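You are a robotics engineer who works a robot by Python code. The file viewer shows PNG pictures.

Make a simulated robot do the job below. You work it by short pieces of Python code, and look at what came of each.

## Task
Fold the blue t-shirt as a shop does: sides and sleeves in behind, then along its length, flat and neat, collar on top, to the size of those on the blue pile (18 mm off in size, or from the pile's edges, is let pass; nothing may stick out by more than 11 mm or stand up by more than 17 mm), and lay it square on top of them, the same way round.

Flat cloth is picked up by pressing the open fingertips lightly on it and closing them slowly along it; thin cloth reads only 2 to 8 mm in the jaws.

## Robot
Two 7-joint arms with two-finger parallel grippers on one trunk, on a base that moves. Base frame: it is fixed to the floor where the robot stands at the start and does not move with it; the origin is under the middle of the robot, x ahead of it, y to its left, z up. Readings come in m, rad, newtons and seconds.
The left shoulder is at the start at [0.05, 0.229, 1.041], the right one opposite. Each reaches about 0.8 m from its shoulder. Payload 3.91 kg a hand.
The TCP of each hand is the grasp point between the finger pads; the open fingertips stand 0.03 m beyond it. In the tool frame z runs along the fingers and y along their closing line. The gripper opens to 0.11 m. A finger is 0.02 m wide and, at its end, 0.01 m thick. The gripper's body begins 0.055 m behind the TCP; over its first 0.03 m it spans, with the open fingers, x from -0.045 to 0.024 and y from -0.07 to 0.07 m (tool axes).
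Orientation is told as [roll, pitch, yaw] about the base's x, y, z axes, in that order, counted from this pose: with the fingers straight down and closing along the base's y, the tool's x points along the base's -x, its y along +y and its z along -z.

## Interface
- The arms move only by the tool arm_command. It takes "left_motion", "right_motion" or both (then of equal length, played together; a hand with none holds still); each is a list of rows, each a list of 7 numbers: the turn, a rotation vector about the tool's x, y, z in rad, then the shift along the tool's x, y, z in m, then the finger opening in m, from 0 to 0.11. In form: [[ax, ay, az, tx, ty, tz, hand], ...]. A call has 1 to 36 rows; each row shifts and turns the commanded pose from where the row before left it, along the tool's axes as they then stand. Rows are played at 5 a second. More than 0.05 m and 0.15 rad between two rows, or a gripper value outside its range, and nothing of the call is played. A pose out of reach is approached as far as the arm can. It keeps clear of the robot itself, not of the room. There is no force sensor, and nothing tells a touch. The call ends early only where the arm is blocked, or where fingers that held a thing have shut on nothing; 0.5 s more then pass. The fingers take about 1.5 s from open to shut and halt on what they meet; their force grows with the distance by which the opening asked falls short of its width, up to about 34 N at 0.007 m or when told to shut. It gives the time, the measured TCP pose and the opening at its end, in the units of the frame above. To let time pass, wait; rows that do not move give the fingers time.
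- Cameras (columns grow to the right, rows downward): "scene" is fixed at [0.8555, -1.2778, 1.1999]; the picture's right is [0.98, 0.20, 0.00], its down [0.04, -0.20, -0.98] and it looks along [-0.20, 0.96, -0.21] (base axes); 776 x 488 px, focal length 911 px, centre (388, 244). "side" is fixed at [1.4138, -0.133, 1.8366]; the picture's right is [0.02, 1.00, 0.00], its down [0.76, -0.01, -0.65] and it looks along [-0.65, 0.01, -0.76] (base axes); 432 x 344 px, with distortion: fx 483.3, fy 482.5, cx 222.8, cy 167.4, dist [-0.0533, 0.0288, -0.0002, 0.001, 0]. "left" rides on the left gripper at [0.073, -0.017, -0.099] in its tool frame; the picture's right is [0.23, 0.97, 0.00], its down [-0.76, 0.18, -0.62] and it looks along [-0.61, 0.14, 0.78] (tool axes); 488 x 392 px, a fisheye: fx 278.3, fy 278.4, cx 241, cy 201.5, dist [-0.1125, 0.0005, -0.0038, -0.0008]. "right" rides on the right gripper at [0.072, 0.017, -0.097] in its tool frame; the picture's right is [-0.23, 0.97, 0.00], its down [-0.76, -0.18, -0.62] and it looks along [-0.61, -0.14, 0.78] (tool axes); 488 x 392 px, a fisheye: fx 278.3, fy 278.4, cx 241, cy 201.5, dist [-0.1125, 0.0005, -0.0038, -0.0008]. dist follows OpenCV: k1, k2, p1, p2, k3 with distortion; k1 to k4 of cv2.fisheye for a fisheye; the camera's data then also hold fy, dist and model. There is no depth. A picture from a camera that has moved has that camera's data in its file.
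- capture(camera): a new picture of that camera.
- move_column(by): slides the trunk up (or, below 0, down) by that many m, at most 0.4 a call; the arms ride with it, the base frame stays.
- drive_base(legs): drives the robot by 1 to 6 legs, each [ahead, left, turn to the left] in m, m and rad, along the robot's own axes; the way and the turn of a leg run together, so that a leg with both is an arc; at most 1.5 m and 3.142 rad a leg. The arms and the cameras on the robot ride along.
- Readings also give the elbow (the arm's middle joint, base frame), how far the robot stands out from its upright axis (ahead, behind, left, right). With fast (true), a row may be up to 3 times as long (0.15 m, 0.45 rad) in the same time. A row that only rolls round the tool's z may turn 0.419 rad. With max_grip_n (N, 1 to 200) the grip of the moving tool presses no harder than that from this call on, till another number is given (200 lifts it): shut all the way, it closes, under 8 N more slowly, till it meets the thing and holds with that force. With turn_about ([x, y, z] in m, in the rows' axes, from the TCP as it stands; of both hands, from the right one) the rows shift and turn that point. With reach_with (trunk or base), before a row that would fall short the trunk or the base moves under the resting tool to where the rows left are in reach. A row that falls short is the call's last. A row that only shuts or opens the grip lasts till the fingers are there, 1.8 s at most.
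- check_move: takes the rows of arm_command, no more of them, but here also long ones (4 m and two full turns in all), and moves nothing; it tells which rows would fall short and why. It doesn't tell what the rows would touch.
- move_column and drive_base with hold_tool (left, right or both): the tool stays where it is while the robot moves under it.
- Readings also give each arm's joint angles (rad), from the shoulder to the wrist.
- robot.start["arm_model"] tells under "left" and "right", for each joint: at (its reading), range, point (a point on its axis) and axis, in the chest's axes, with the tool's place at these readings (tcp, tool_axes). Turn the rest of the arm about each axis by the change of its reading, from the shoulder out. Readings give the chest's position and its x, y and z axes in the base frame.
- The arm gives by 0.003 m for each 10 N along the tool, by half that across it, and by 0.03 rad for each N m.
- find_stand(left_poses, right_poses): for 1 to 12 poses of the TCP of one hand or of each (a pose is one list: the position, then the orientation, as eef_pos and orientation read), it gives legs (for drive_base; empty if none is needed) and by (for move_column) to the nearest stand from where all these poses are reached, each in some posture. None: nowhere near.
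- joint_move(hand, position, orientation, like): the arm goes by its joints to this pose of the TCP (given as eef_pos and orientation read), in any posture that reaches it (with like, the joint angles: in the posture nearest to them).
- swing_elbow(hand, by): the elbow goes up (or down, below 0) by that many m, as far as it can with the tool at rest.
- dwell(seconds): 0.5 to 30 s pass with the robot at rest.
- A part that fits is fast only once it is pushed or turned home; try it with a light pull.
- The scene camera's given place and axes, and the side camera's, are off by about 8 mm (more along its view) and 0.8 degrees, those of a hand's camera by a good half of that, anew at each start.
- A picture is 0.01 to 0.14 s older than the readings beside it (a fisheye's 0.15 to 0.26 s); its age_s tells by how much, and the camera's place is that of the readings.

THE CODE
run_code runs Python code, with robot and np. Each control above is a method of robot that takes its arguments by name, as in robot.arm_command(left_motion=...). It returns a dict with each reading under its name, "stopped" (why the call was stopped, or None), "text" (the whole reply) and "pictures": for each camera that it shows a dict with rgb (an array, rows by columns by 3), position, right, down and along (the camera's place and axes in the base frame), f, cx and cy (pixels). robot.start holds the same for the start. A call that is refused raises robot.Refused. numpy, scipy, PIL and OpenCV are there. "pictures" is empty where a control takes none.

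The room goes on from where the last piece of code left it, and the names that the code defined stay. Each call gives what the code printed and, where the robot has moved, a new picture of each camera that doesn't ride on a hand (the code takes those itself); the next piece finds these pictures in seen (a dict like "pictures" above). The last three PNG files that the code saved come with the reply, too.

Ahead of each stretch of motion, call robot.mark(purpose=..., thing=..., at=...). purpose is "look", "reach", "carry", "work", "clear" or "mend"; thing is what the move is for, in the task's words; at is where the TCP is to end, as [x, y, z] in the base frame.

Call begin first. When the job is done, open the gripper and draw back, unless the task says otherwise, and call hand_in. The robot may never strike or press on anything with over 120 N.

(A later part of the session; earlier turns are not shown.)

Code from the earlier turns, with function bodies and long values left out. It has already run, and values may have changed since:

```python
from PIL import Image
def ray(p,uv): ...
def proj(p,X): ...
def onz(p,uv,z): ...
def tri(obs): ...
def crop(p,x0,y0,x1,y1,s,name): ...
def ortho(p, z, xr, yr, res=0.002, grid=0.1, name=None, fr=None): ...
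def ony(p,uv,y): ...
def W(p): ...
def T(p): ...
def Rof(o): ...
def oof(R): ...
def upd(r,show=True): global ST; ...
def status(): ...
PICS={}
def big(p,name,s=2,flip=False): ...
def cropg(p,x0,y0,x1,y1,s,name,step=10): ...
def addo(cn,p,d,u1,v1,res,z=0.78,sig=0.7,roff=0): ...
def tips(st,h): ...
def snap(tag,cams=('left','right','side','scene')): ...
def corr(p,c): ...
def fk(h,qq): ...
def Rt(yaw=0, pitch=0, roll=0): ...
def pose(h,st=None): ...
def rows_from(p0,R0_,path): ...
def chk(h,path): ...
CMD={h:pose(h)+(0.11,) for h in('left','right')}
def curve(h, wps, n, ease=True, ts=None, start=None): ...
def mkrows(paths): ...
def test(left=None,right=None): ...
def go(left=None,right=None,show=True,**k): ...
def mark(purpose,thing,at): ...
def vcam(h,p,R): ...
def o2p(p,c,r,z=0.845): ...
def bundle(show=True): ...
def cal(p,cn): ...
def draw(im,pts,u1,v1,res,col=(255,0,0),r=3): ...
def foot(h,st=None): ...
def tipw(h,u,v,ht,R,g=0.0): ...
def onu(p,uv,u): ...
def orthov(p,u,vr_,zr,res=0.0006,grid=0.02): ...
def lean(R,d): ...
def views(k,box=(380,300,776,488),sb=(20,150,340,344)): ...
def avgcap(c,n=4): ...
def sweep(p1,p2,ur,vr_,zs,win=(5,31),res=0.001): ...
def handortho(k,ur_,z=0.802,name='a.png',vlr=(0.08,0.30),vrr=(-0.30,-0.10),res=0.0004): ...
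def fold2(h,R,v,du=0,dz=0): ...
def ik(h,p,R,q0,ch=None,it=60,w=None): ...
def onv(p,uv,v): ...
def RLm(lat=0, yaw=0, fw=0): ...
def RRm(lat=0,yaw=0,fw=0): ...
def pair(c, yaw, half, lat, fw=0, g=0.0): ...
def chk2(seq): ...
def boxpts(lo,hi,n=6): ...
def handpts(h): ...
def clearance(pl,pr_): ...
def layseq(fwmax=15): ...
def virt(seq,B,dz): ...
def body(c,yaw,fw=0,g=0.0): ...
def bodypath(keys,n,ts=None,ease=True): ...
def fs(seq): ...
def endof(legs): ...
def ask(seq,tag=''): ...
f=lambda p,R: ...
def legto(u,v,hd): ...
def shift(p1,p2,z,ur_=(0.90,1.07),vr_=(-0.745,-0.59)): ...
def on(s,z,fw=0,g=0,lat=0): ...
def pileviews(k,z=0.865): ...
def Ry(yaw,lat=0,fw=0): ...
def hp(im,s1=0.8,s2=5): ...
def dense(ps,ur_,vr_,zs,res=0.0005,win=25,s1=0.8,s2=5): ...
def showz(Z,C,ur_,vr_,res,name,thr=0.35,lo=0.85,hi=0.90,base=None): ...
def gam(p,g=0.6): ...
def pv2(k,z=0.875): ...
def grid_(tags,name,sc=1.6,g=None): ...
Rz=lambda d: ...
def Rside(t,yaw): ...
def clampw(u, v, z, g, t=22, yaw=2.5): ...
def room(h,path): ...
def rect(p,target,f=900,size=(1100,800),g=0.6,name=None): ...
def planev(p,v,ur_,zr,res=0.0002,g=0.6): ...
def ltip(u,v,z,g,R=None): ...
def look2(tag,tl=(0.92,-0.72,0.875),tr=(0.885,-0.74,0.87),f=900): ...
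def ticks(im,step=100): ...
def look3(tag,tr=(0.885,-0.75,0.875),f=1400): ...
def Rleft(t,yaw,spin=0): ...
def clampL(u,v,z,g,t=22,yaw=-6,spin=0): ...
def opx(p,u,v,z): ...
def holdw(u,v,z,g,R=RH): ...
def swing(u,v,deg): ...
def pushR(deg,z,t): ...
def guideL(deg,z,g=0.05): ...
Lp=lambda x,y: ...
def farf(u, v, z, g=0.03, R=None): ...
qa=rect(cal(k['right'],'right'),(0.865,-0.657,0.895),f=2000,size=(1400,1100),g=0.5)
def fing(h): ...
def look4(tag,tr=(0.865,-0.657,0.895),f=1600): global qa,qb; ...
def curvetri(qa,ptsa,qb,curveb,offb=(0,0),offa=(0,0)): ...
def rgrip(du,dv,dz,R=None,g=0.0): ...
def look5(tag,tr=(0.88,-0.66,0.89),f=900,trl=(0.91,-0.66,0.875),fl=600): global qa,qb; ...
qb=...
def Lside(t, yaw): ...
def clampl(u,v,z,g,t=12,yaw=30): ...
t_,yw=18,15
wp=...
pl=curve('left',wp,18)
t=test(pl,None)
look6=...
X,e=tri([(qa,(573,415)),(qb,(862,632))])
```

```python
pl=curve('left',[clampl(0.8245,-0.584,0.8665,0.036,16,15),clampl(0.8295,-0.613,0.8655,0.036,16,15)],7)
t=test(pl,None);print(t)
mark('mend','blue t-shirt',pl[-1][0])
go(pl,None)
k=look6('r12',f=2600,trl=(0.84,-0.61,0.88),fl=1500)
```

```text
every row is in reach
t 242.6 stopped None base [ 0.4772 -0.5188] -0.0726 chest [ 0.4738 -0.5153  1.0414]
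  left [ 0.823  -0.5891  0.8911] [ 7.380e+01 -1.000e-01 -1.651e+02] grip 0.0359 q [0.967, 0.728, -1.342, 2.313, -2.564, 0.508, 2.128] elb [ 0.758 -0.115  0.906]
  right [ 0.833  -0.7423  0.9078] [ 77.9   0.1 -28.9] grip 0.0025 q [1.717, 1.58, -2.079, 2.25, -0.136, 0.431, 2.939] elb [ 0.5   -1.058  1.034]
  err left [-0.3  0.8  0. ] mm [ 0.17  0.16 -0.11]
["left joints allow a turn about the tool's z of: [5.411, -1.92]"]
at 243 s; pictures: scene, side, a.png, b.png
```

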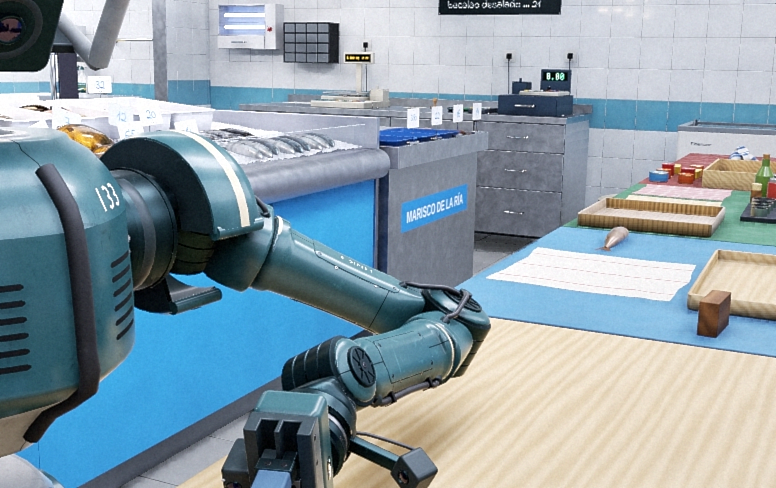

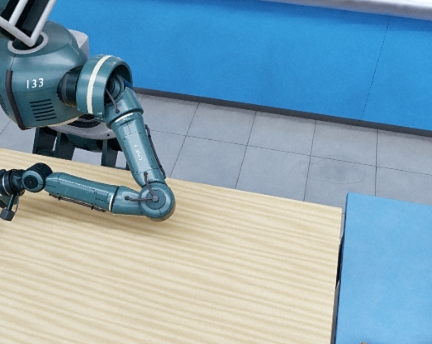

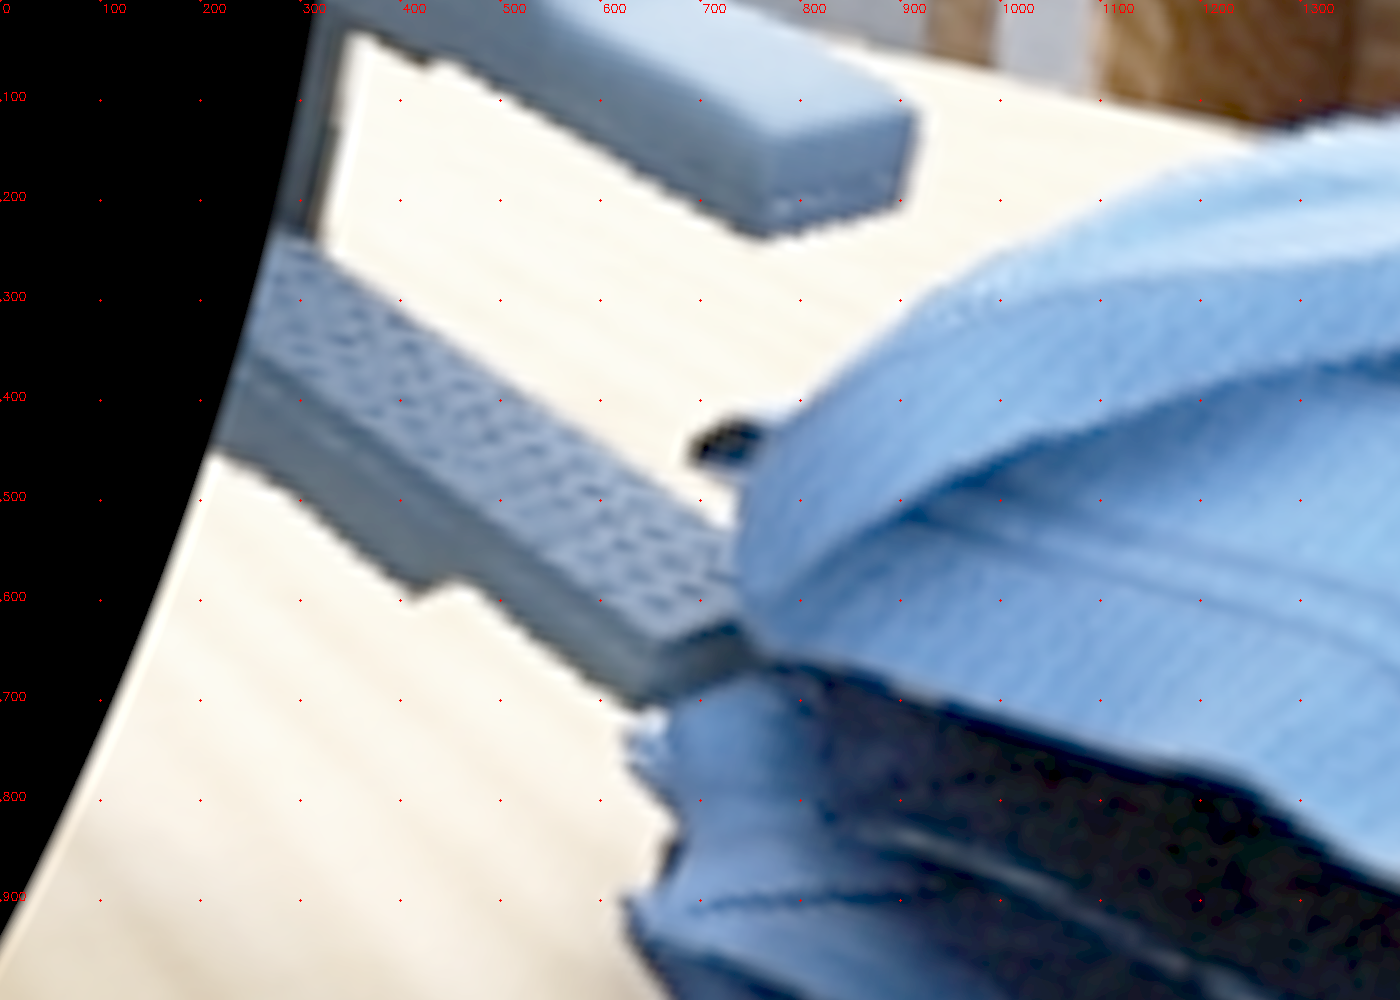

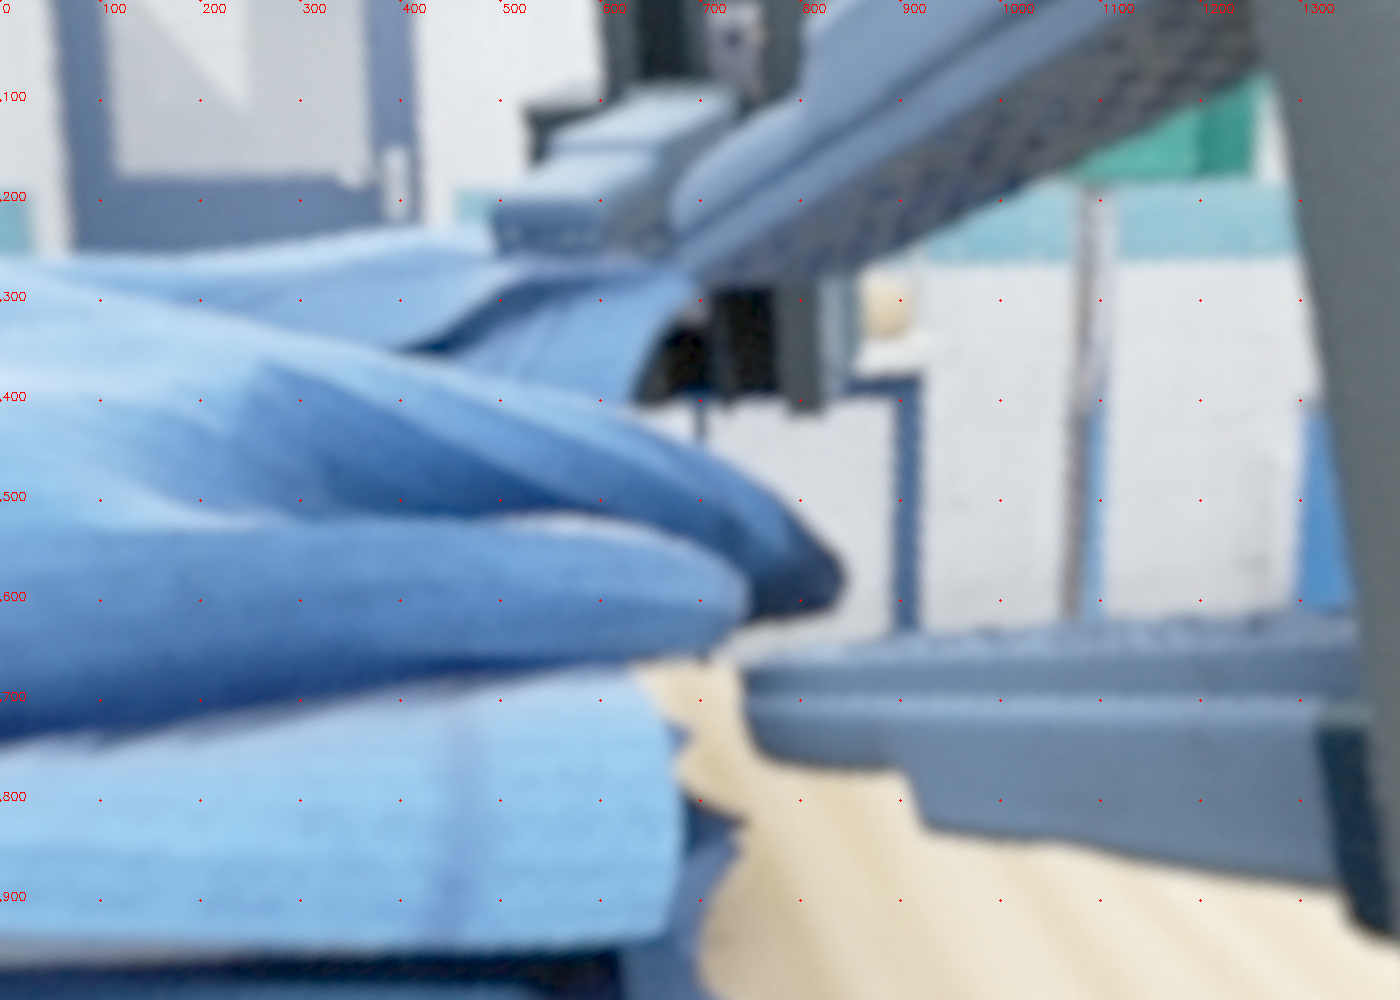

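```python
F=fing('left')
for kk,v in F.items():
    if kk[2]>0: print(kk,v.round(4),proj(qa,W(v)).round(),proj(qb,W(v)).round())
for nm,a,b in[('tip',(752,625),(845,585)),('tip2',(738,560),(845,585)),('upfar',(900,208),(675,265)),('lowfar',(790,595),(745,665))]:
    X,e=tri([(qa,a),(qb,b)]);print(nm,T(X).round(4),e)
for nm,uv,vs in[('tip',(845,585),(-0.60,-0.61,-0.62)),('under',(750,622),(-0.60,-0.61,-0.62)),('sh',(748,600),(-0.575,-0.585,-0.595)),('shb',(700,652),(-0.575,-0.585,-0.595))]:
    print(nm,[np.round(onv(qb,np.array(uv,float),v),4).ravel() for v in vs])
q=rect(cal(k['left'],'left'),(0.87,-0.62,0.88),f=700,size=(1400,800),g=0.6);Image.fromarray(ticks(q['rgb'])).save('b.png')
q=rect(cal(k['right'],'right'),(0.86,-0.65,0.88),f=1200,size=(1400,800),g=0.5);Image.fromarray(ticks(q['rgb'])).save('a.png')
```

```text
(-1, -1, 0.03) [ 0.8194 -0.6147  0.8655] [634. 685.] [893. 626.]
(-1, 1, 0.03) [ 0.8387 -0.6095  0.8655] [791. 623.] [714. 652.]
(1, -1, 0.03) [ 0.822  -0.6243  0.9   ] [723. 309.] [847. 274.]
(1, 1, 0.03) [ 0.8414 -0.6192  0.8999] [887. 265.] [668. 278.]
tip [ 0.8256 -0.6192  0.87  ] [array([-27.5,  12.8]), array([-22.6, -10.9])]
tip2 [ 0.8285 -0.6112  0.8725] [array([-33.2,  15.8]), array([-29.9, -14.7])]
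upfar [ 0.8417 -0.6188  0.9029] [array([-11.4,  20.9]), array([-10.2, -18.1])]
lowfar [ 0.8383 -0.6066  0.8661] [array([-20.5,  11.5]), array([-20. , -11.5])]
tip [array([ 0.8289, -0.6   ,  0.8739]), array([ 0.8259, -0.61  ,  0.8712]), array([ 0.8229, -0.62  ,  0.8686])]
under [array([ 0.8375, -0.6   ,  0.8709]), array([ 0.8352, -0.61  ,  0.8681]), array([ 0.8329, -0.62  ,  0.8652])]
sh [array([ 0.8434, -0.575 ,  0.8797]), array([ 0.8411, -0.585 ,  0.877 ]), array([ 0.8388, -0.595 ,  0.8743])]
shb [array([ 0.8468, -0.575 ,  0.8762]), array([ 0.8449, -0.585 ,  0.8731]), array([ 0.8429, -0.595 ,  0.87  ])]
at 243 s; pictures: b.png, a.png
```

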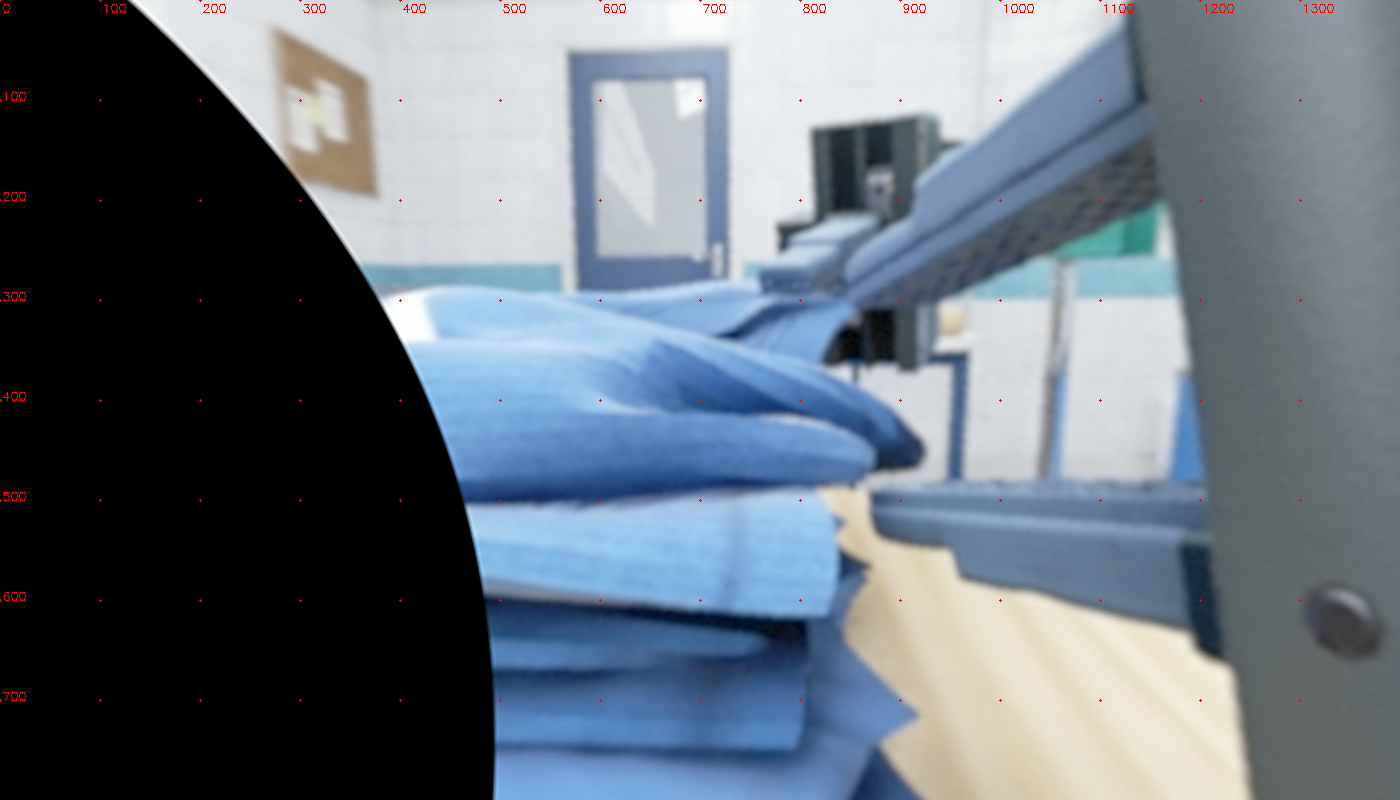

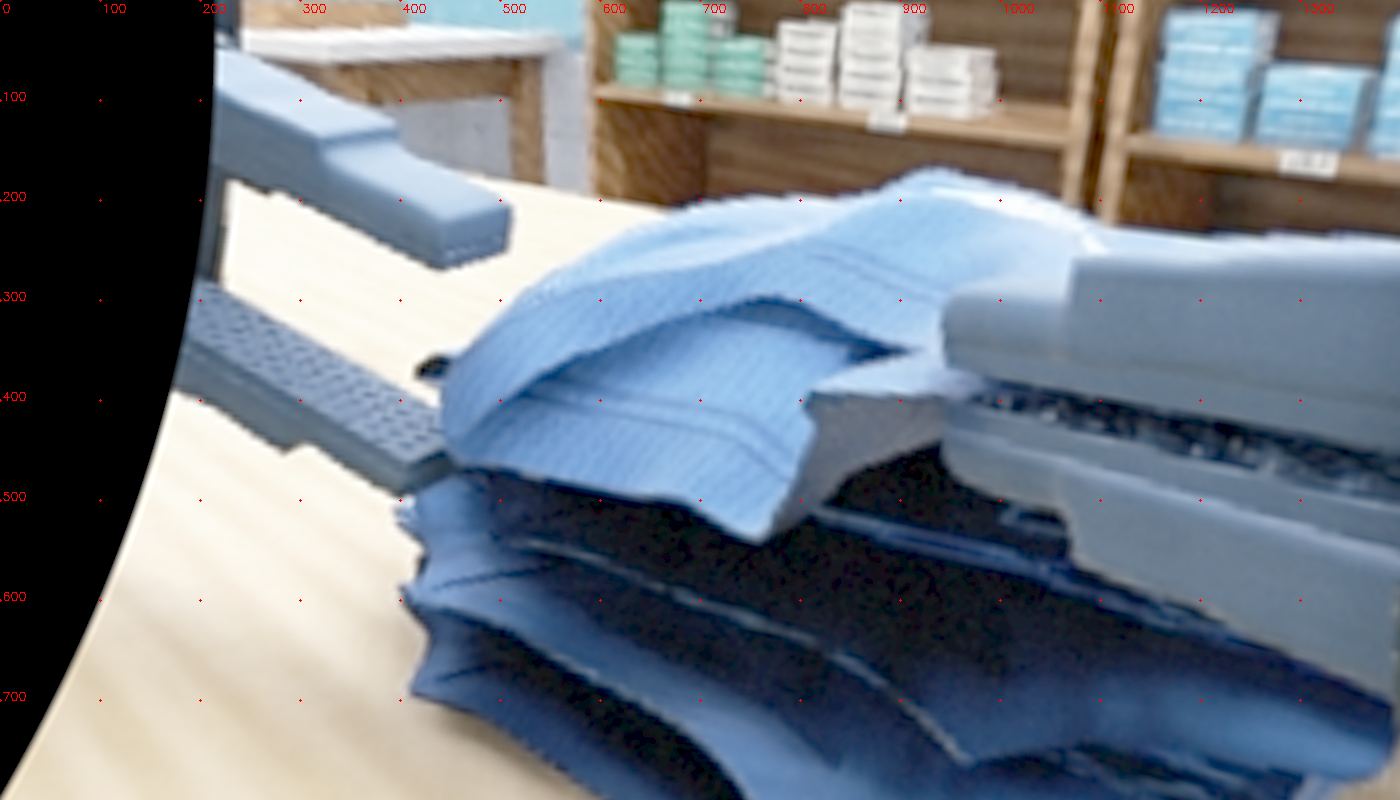

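```python
pl=curve('left',[clampl(0.8275,-0.609,0.8615,0.036,16,15)],3)
print(test(pl,None))
mark('mend','blue t-shirt',pl[-1][0])
go(pl,None)
k=look6('r13',tr=(0.835,-0.615,0.872),f=2600,trl=(0.84,-0.61,0.875),fl=1500)
```

```text
every row is in reach
t 243.7 stopped None base [ 0.4772 -0.5189] -0.0726 chest [ 0.4739 -0.5154  1.0413]
  left [ 0.8215 -0.5862  0.8875] [  73.9    0.  -165. ] grip 0.0359 q [0.953, 0.74, -1.344, 2.32, -2.576, 0.497, 2.126] elb [ 0.755 -0.112  0.905]
  right [ 0.8331 -0.7424  0.9074] [ 77.9   0.2 -28.9] grip 0.0025 q [1.717, 1.58, -2.079, 2.25, -0.134, 0.431, 2.939] elb [ 0.5   -1.058  1.034]
  err left [ 0.1 -0.2  0.4] mm [0.14 0.04 0.01]
["left joints allow a turn about the tool's z of: [5.411, -1.92]"]
at 244 s; pictures: scene, side, a.png, b.png
```

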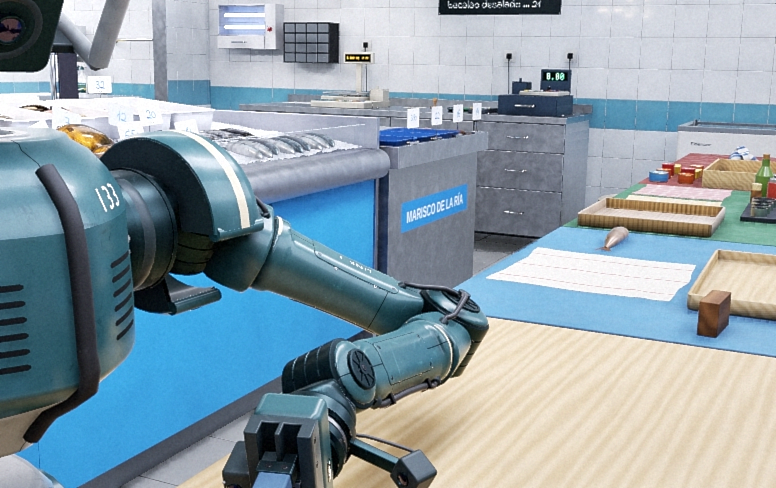

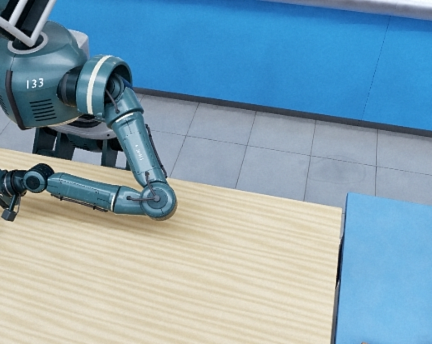

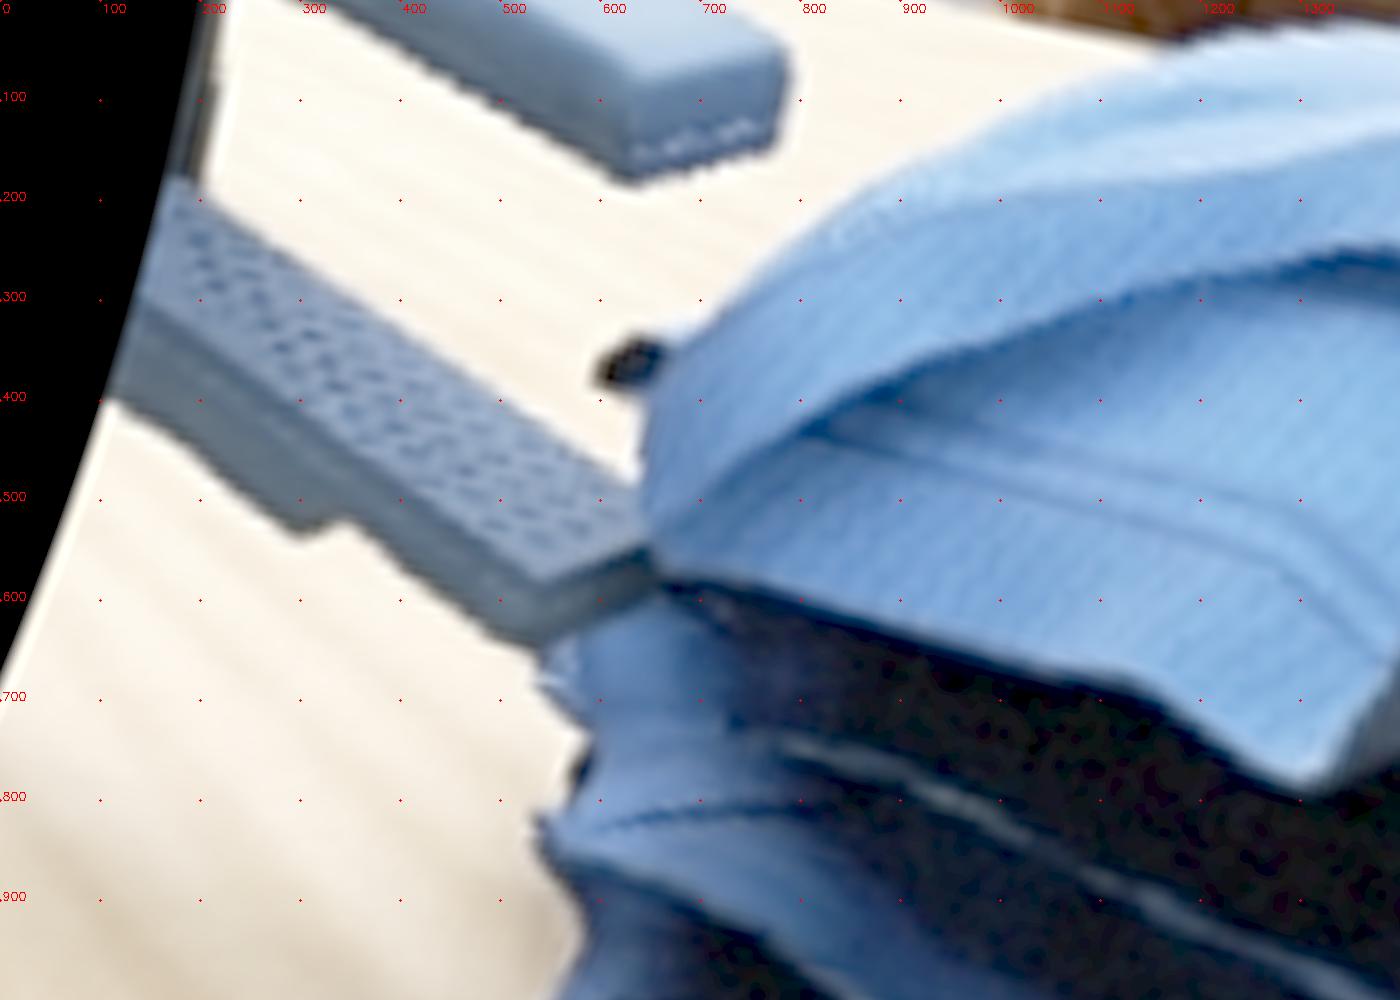

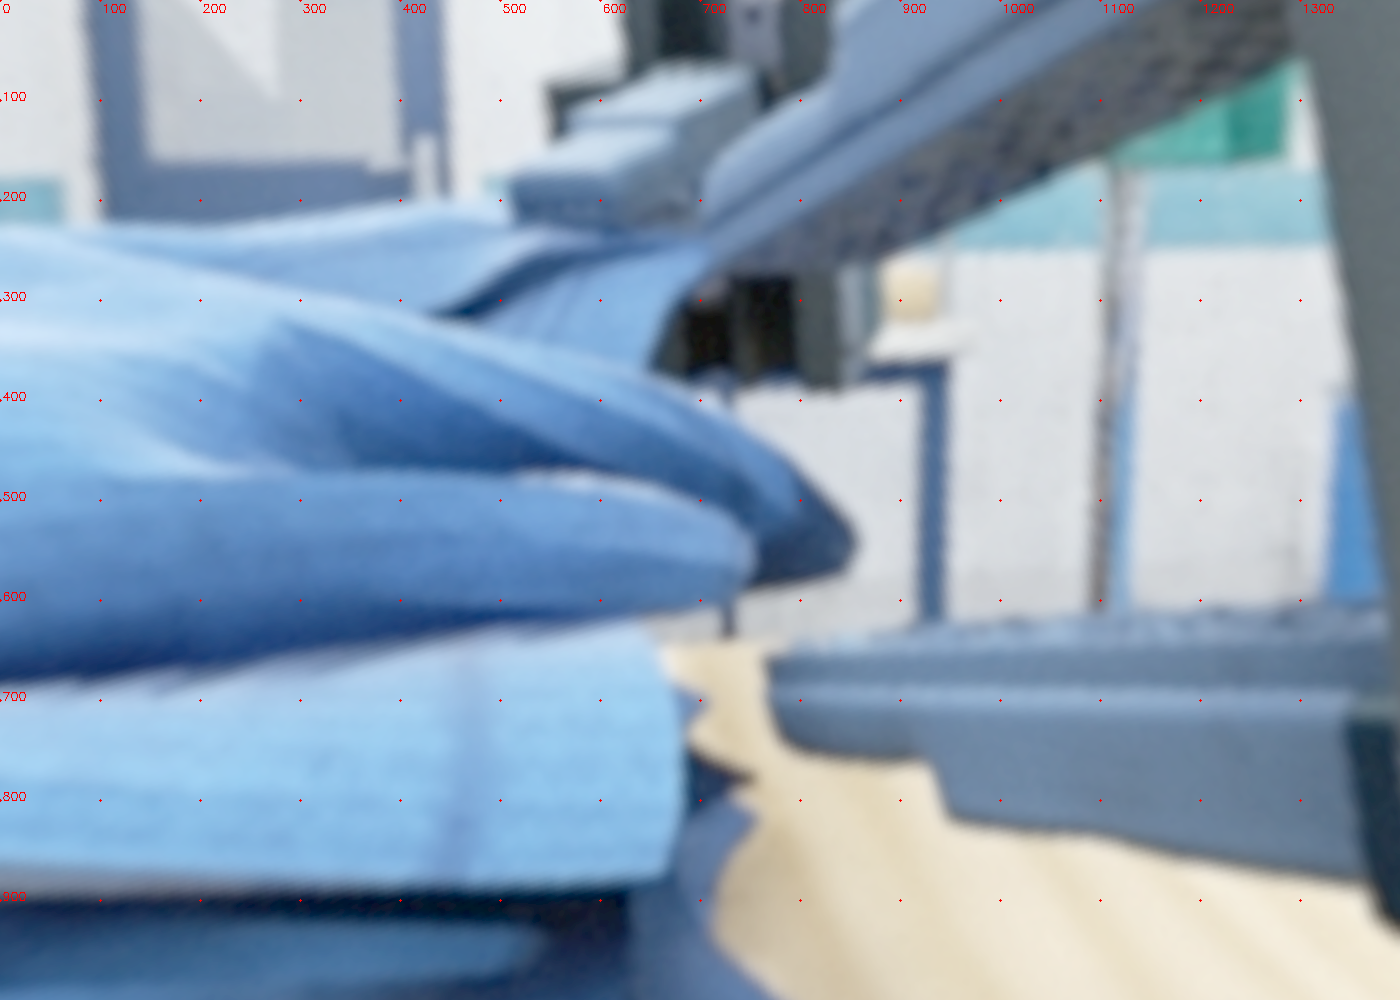

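```python
pl=curve('left',[clampl(0.828,-0.630,0.861,0.036,13.5,11)],5)
print(test(pl,None))
mark('mend','blue t-shirt',pl[-1][0])
go(pl,None)
k=look6('r14',tr=(0.835,-0.615,0.872),f=2600,trl=(0.84,-0.61,0.875),fl=1500)
```

```text
every row is in reach
t 244.9 stopped None base [ 0.4772 -0.5189] -0.0726 chest [ 0.474  -0.5154  1.0413]
  left [ 0.8237 -0.604   0.8856] [  76.3    0.2 -168.7] grip 0.0359 q [0.986, 0.693, -1.386, 2.244, -2.522, 0.398, 2.058] elb [ 0.766 -0.124  0.906]
  right [ 0.8331 -0.7424  0.9074] [ 77.9   0.2 -29. ] grip 0.0025 q [1.717, 1.58, -2.079, 2.25, -0.136, 0.431, 2.939] elb [ 0.5   -1.058  1.034]
  err left [0.5 1.4 0.1] mm [ 0.22 -0.19  0.27]
["left joints allow a turn about the tool's z of: [5.411, -1.92]"]
at 245 s; pictures: scene, side, a.png, b.png
```

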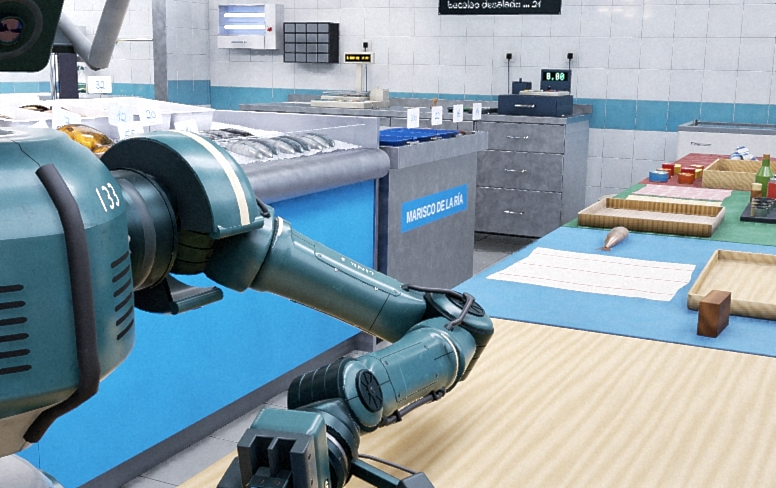

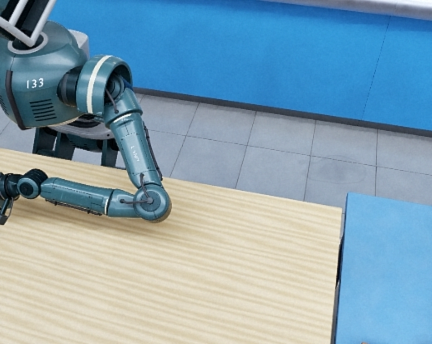

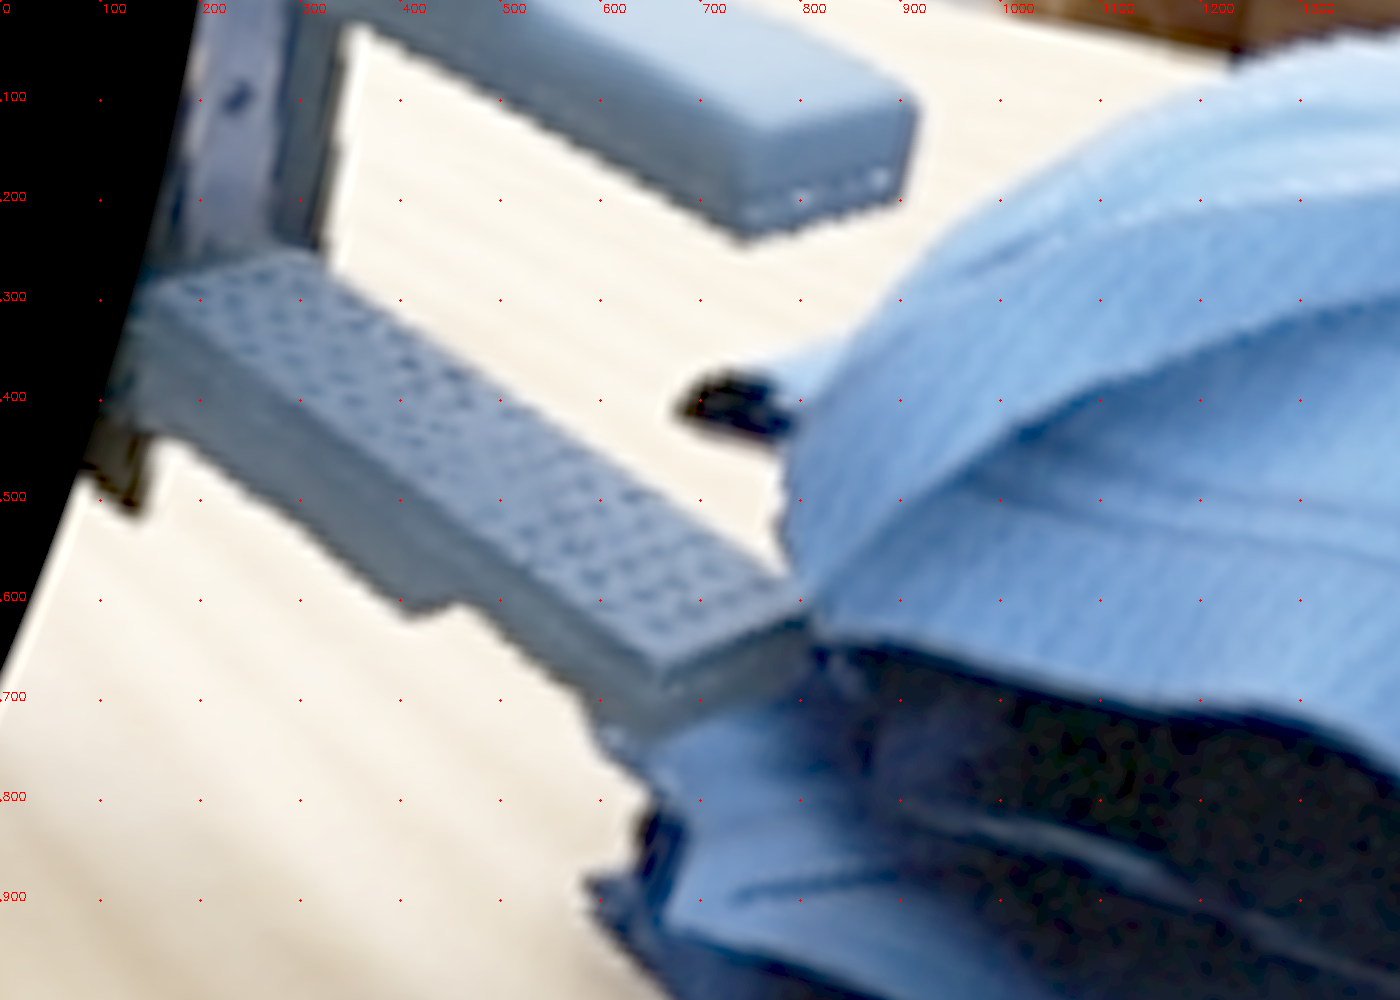

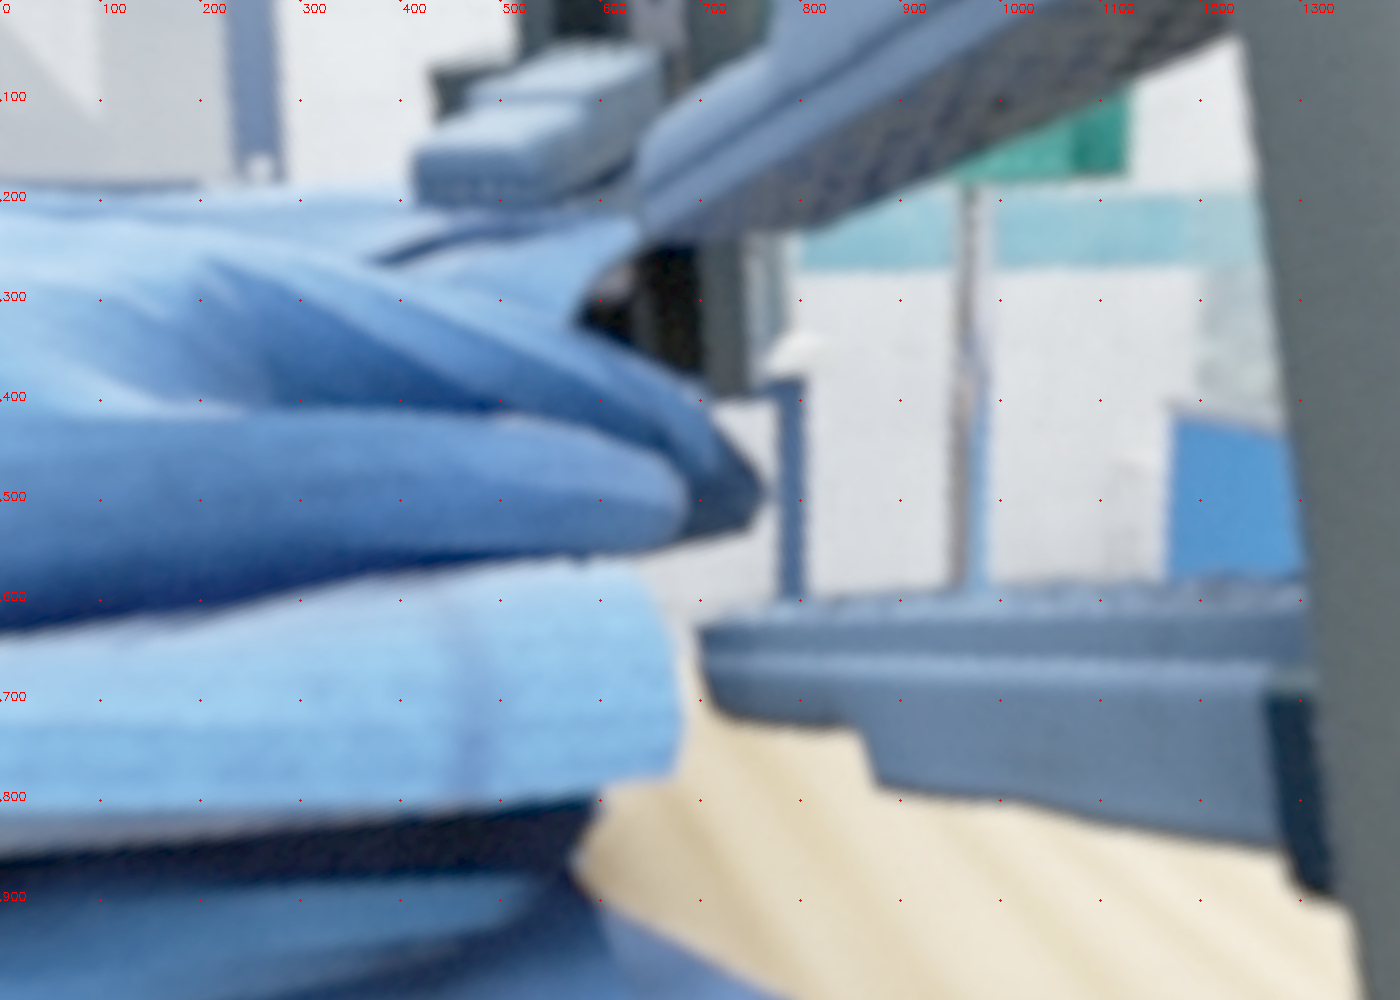

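```python
ims=[]
for t in['r11','r12','r13','r14']:
    q=rect(cal(PICS[t]['right'],'right'),(0.85,-0.665,0.85),f=1000,size=(900,640),g=0.45);ims.append(ticks(q['rgb'],50))
Image.fromarray(np.vstack([np.hstack(ims[:2]),np.hstack(ims[2:])])).save('a.png')
ims=[]
for t in['r11','r13','r14']:
    q=rect(cal(PICS[t]['left'],'left'),(0.84,-0.60,0.84),f=600,size=(620,700),g=0.5);ims.append(ticks(q['rgb'],100))
Image.fromarray(np.hstack(ims)).save('b.png')
```

```text
at 245 s; pictures: a.png, b.png
```

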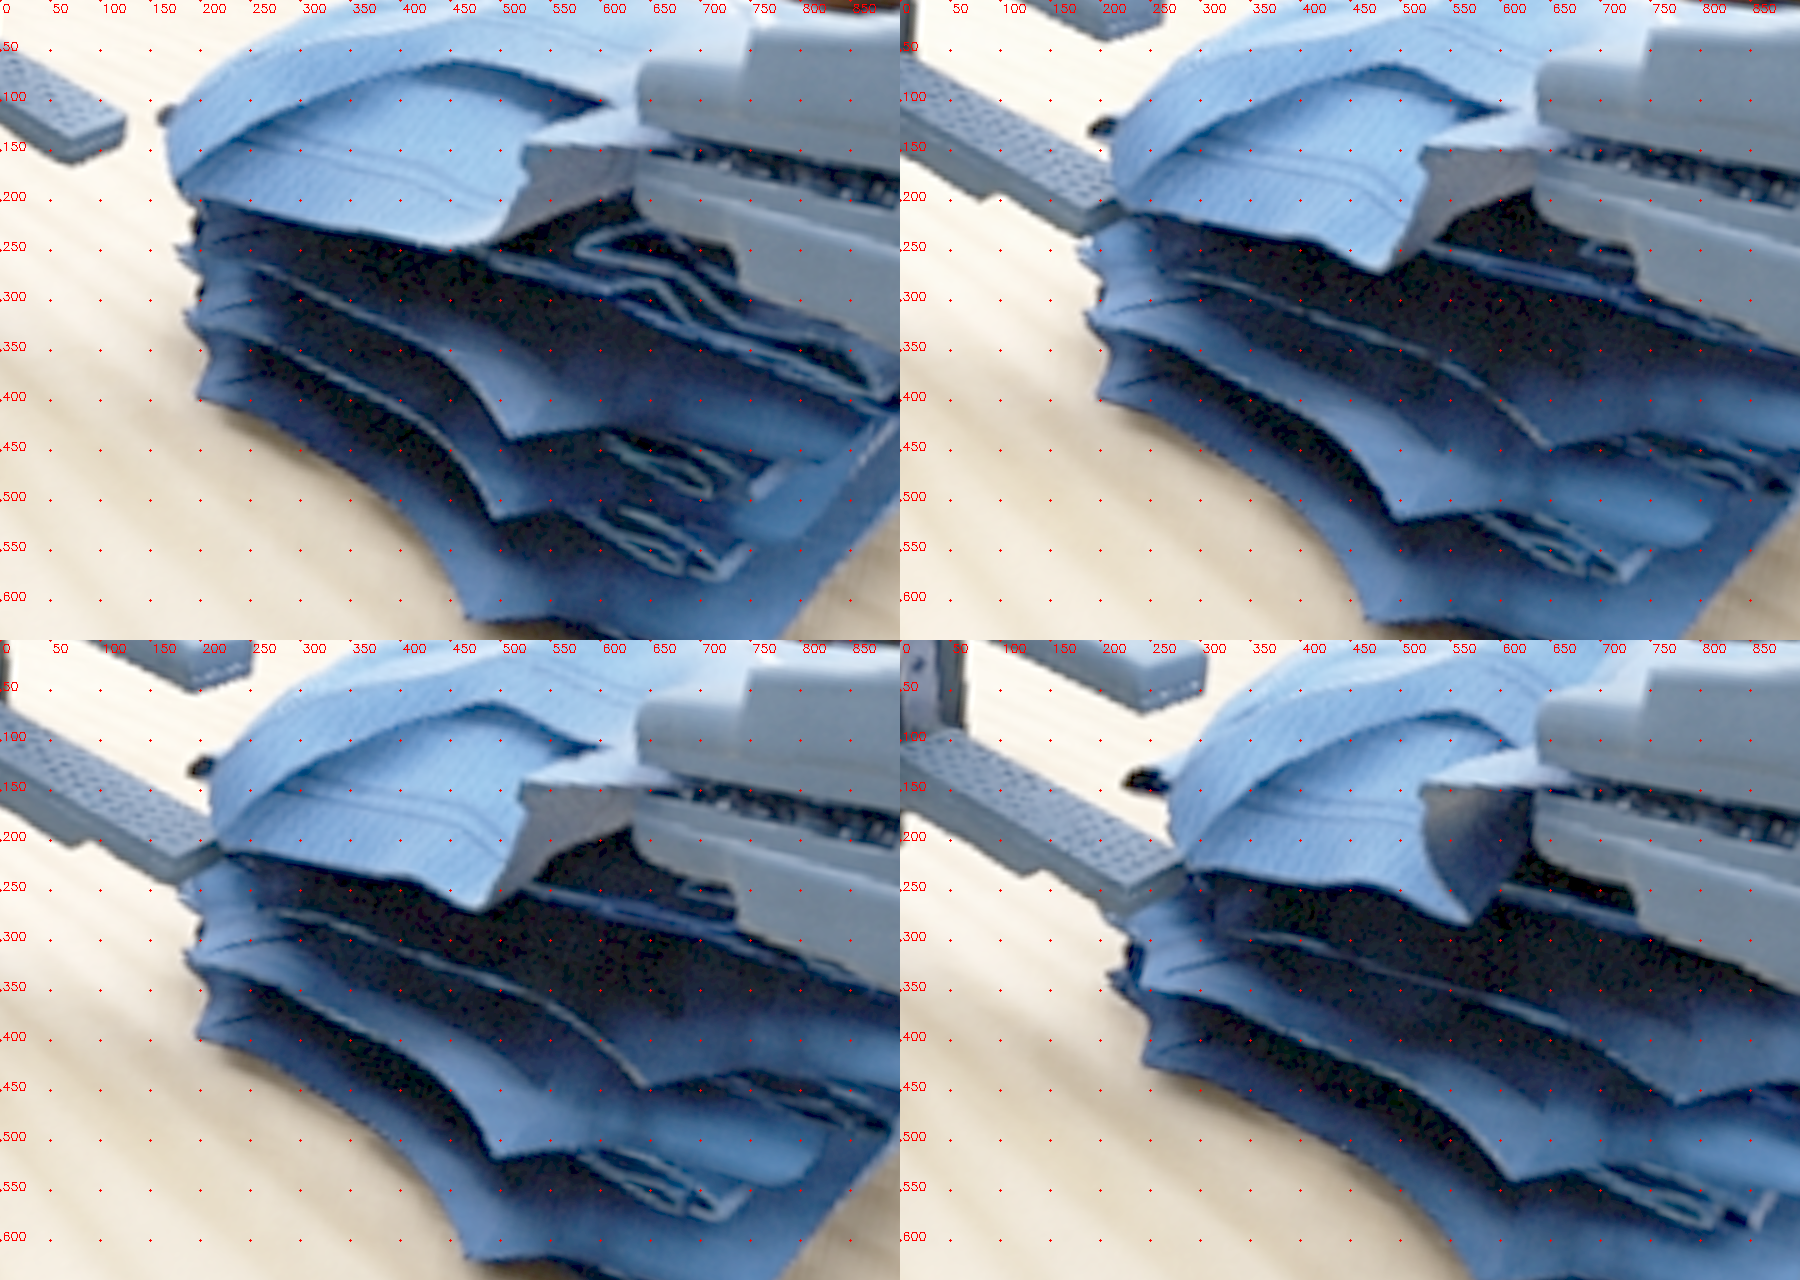

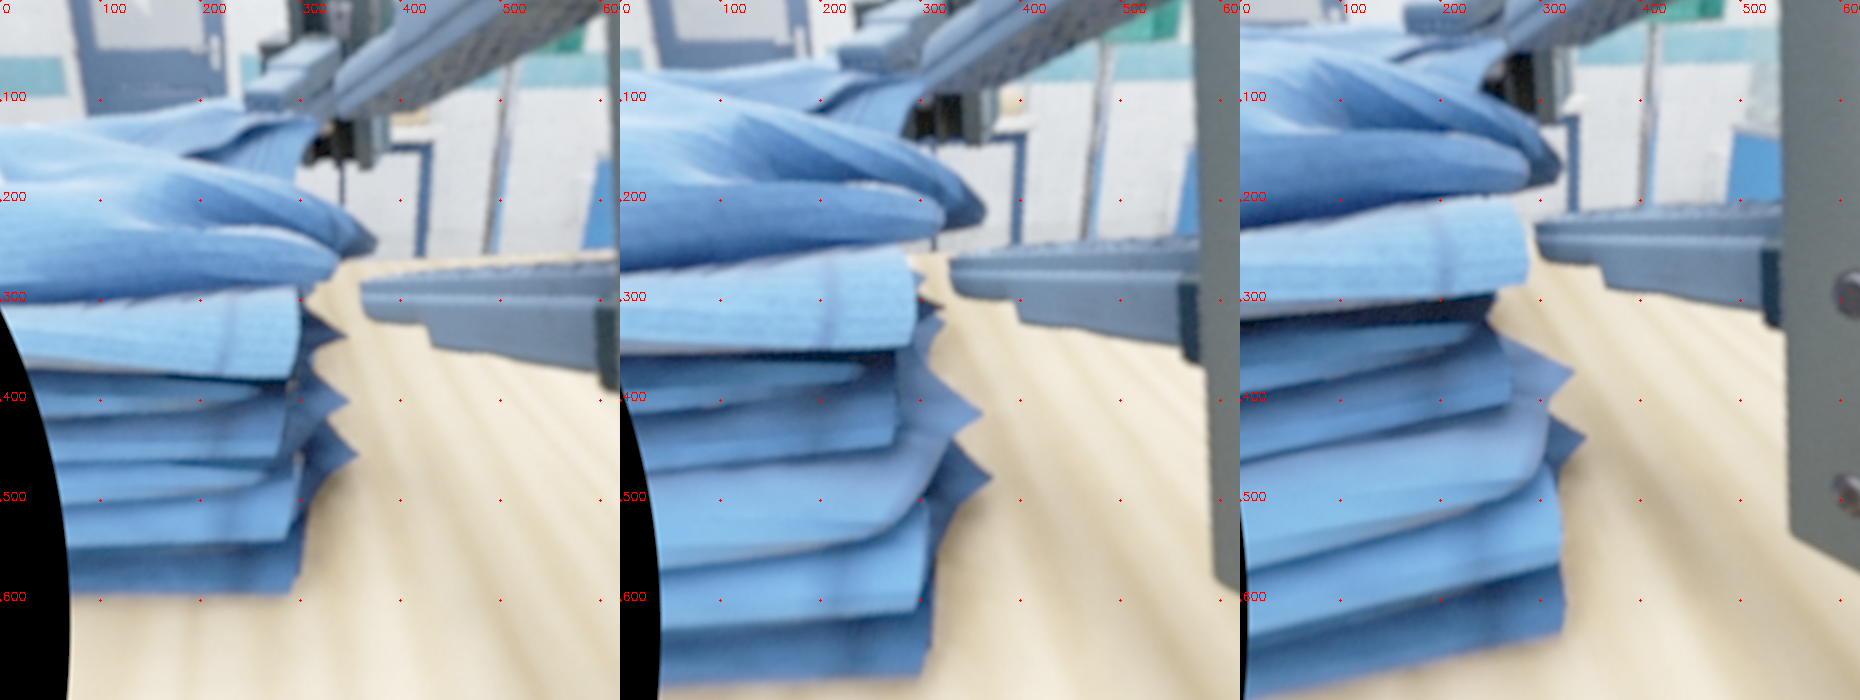

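```python
Q={}
ims=[]
for t in['r11','r13','r14']:
    q=rect(cal(PICS[t]['right'],'right'),(0.85,-0.69,0.83),f=1100,size=(1300,900),g=0.45);Q[t]=q
Image.fromarray(ticks(Q['r11']['rgb'],50)).save('a.png');Image.fromarray(ticks(Q['r14']['rgb'],50)).save('b.png')
q=rect(cal(PICS['r14']['left'],'left'),(0.85,-0.60,0.835),f=900,size=(1100,900),g=0.5);Q['L14']=q;Image.fromarray(ticks(q['rgb'],50)).save('c.png')
```

```text
at 245 s; pictures: a.png, b.png, c.png
```

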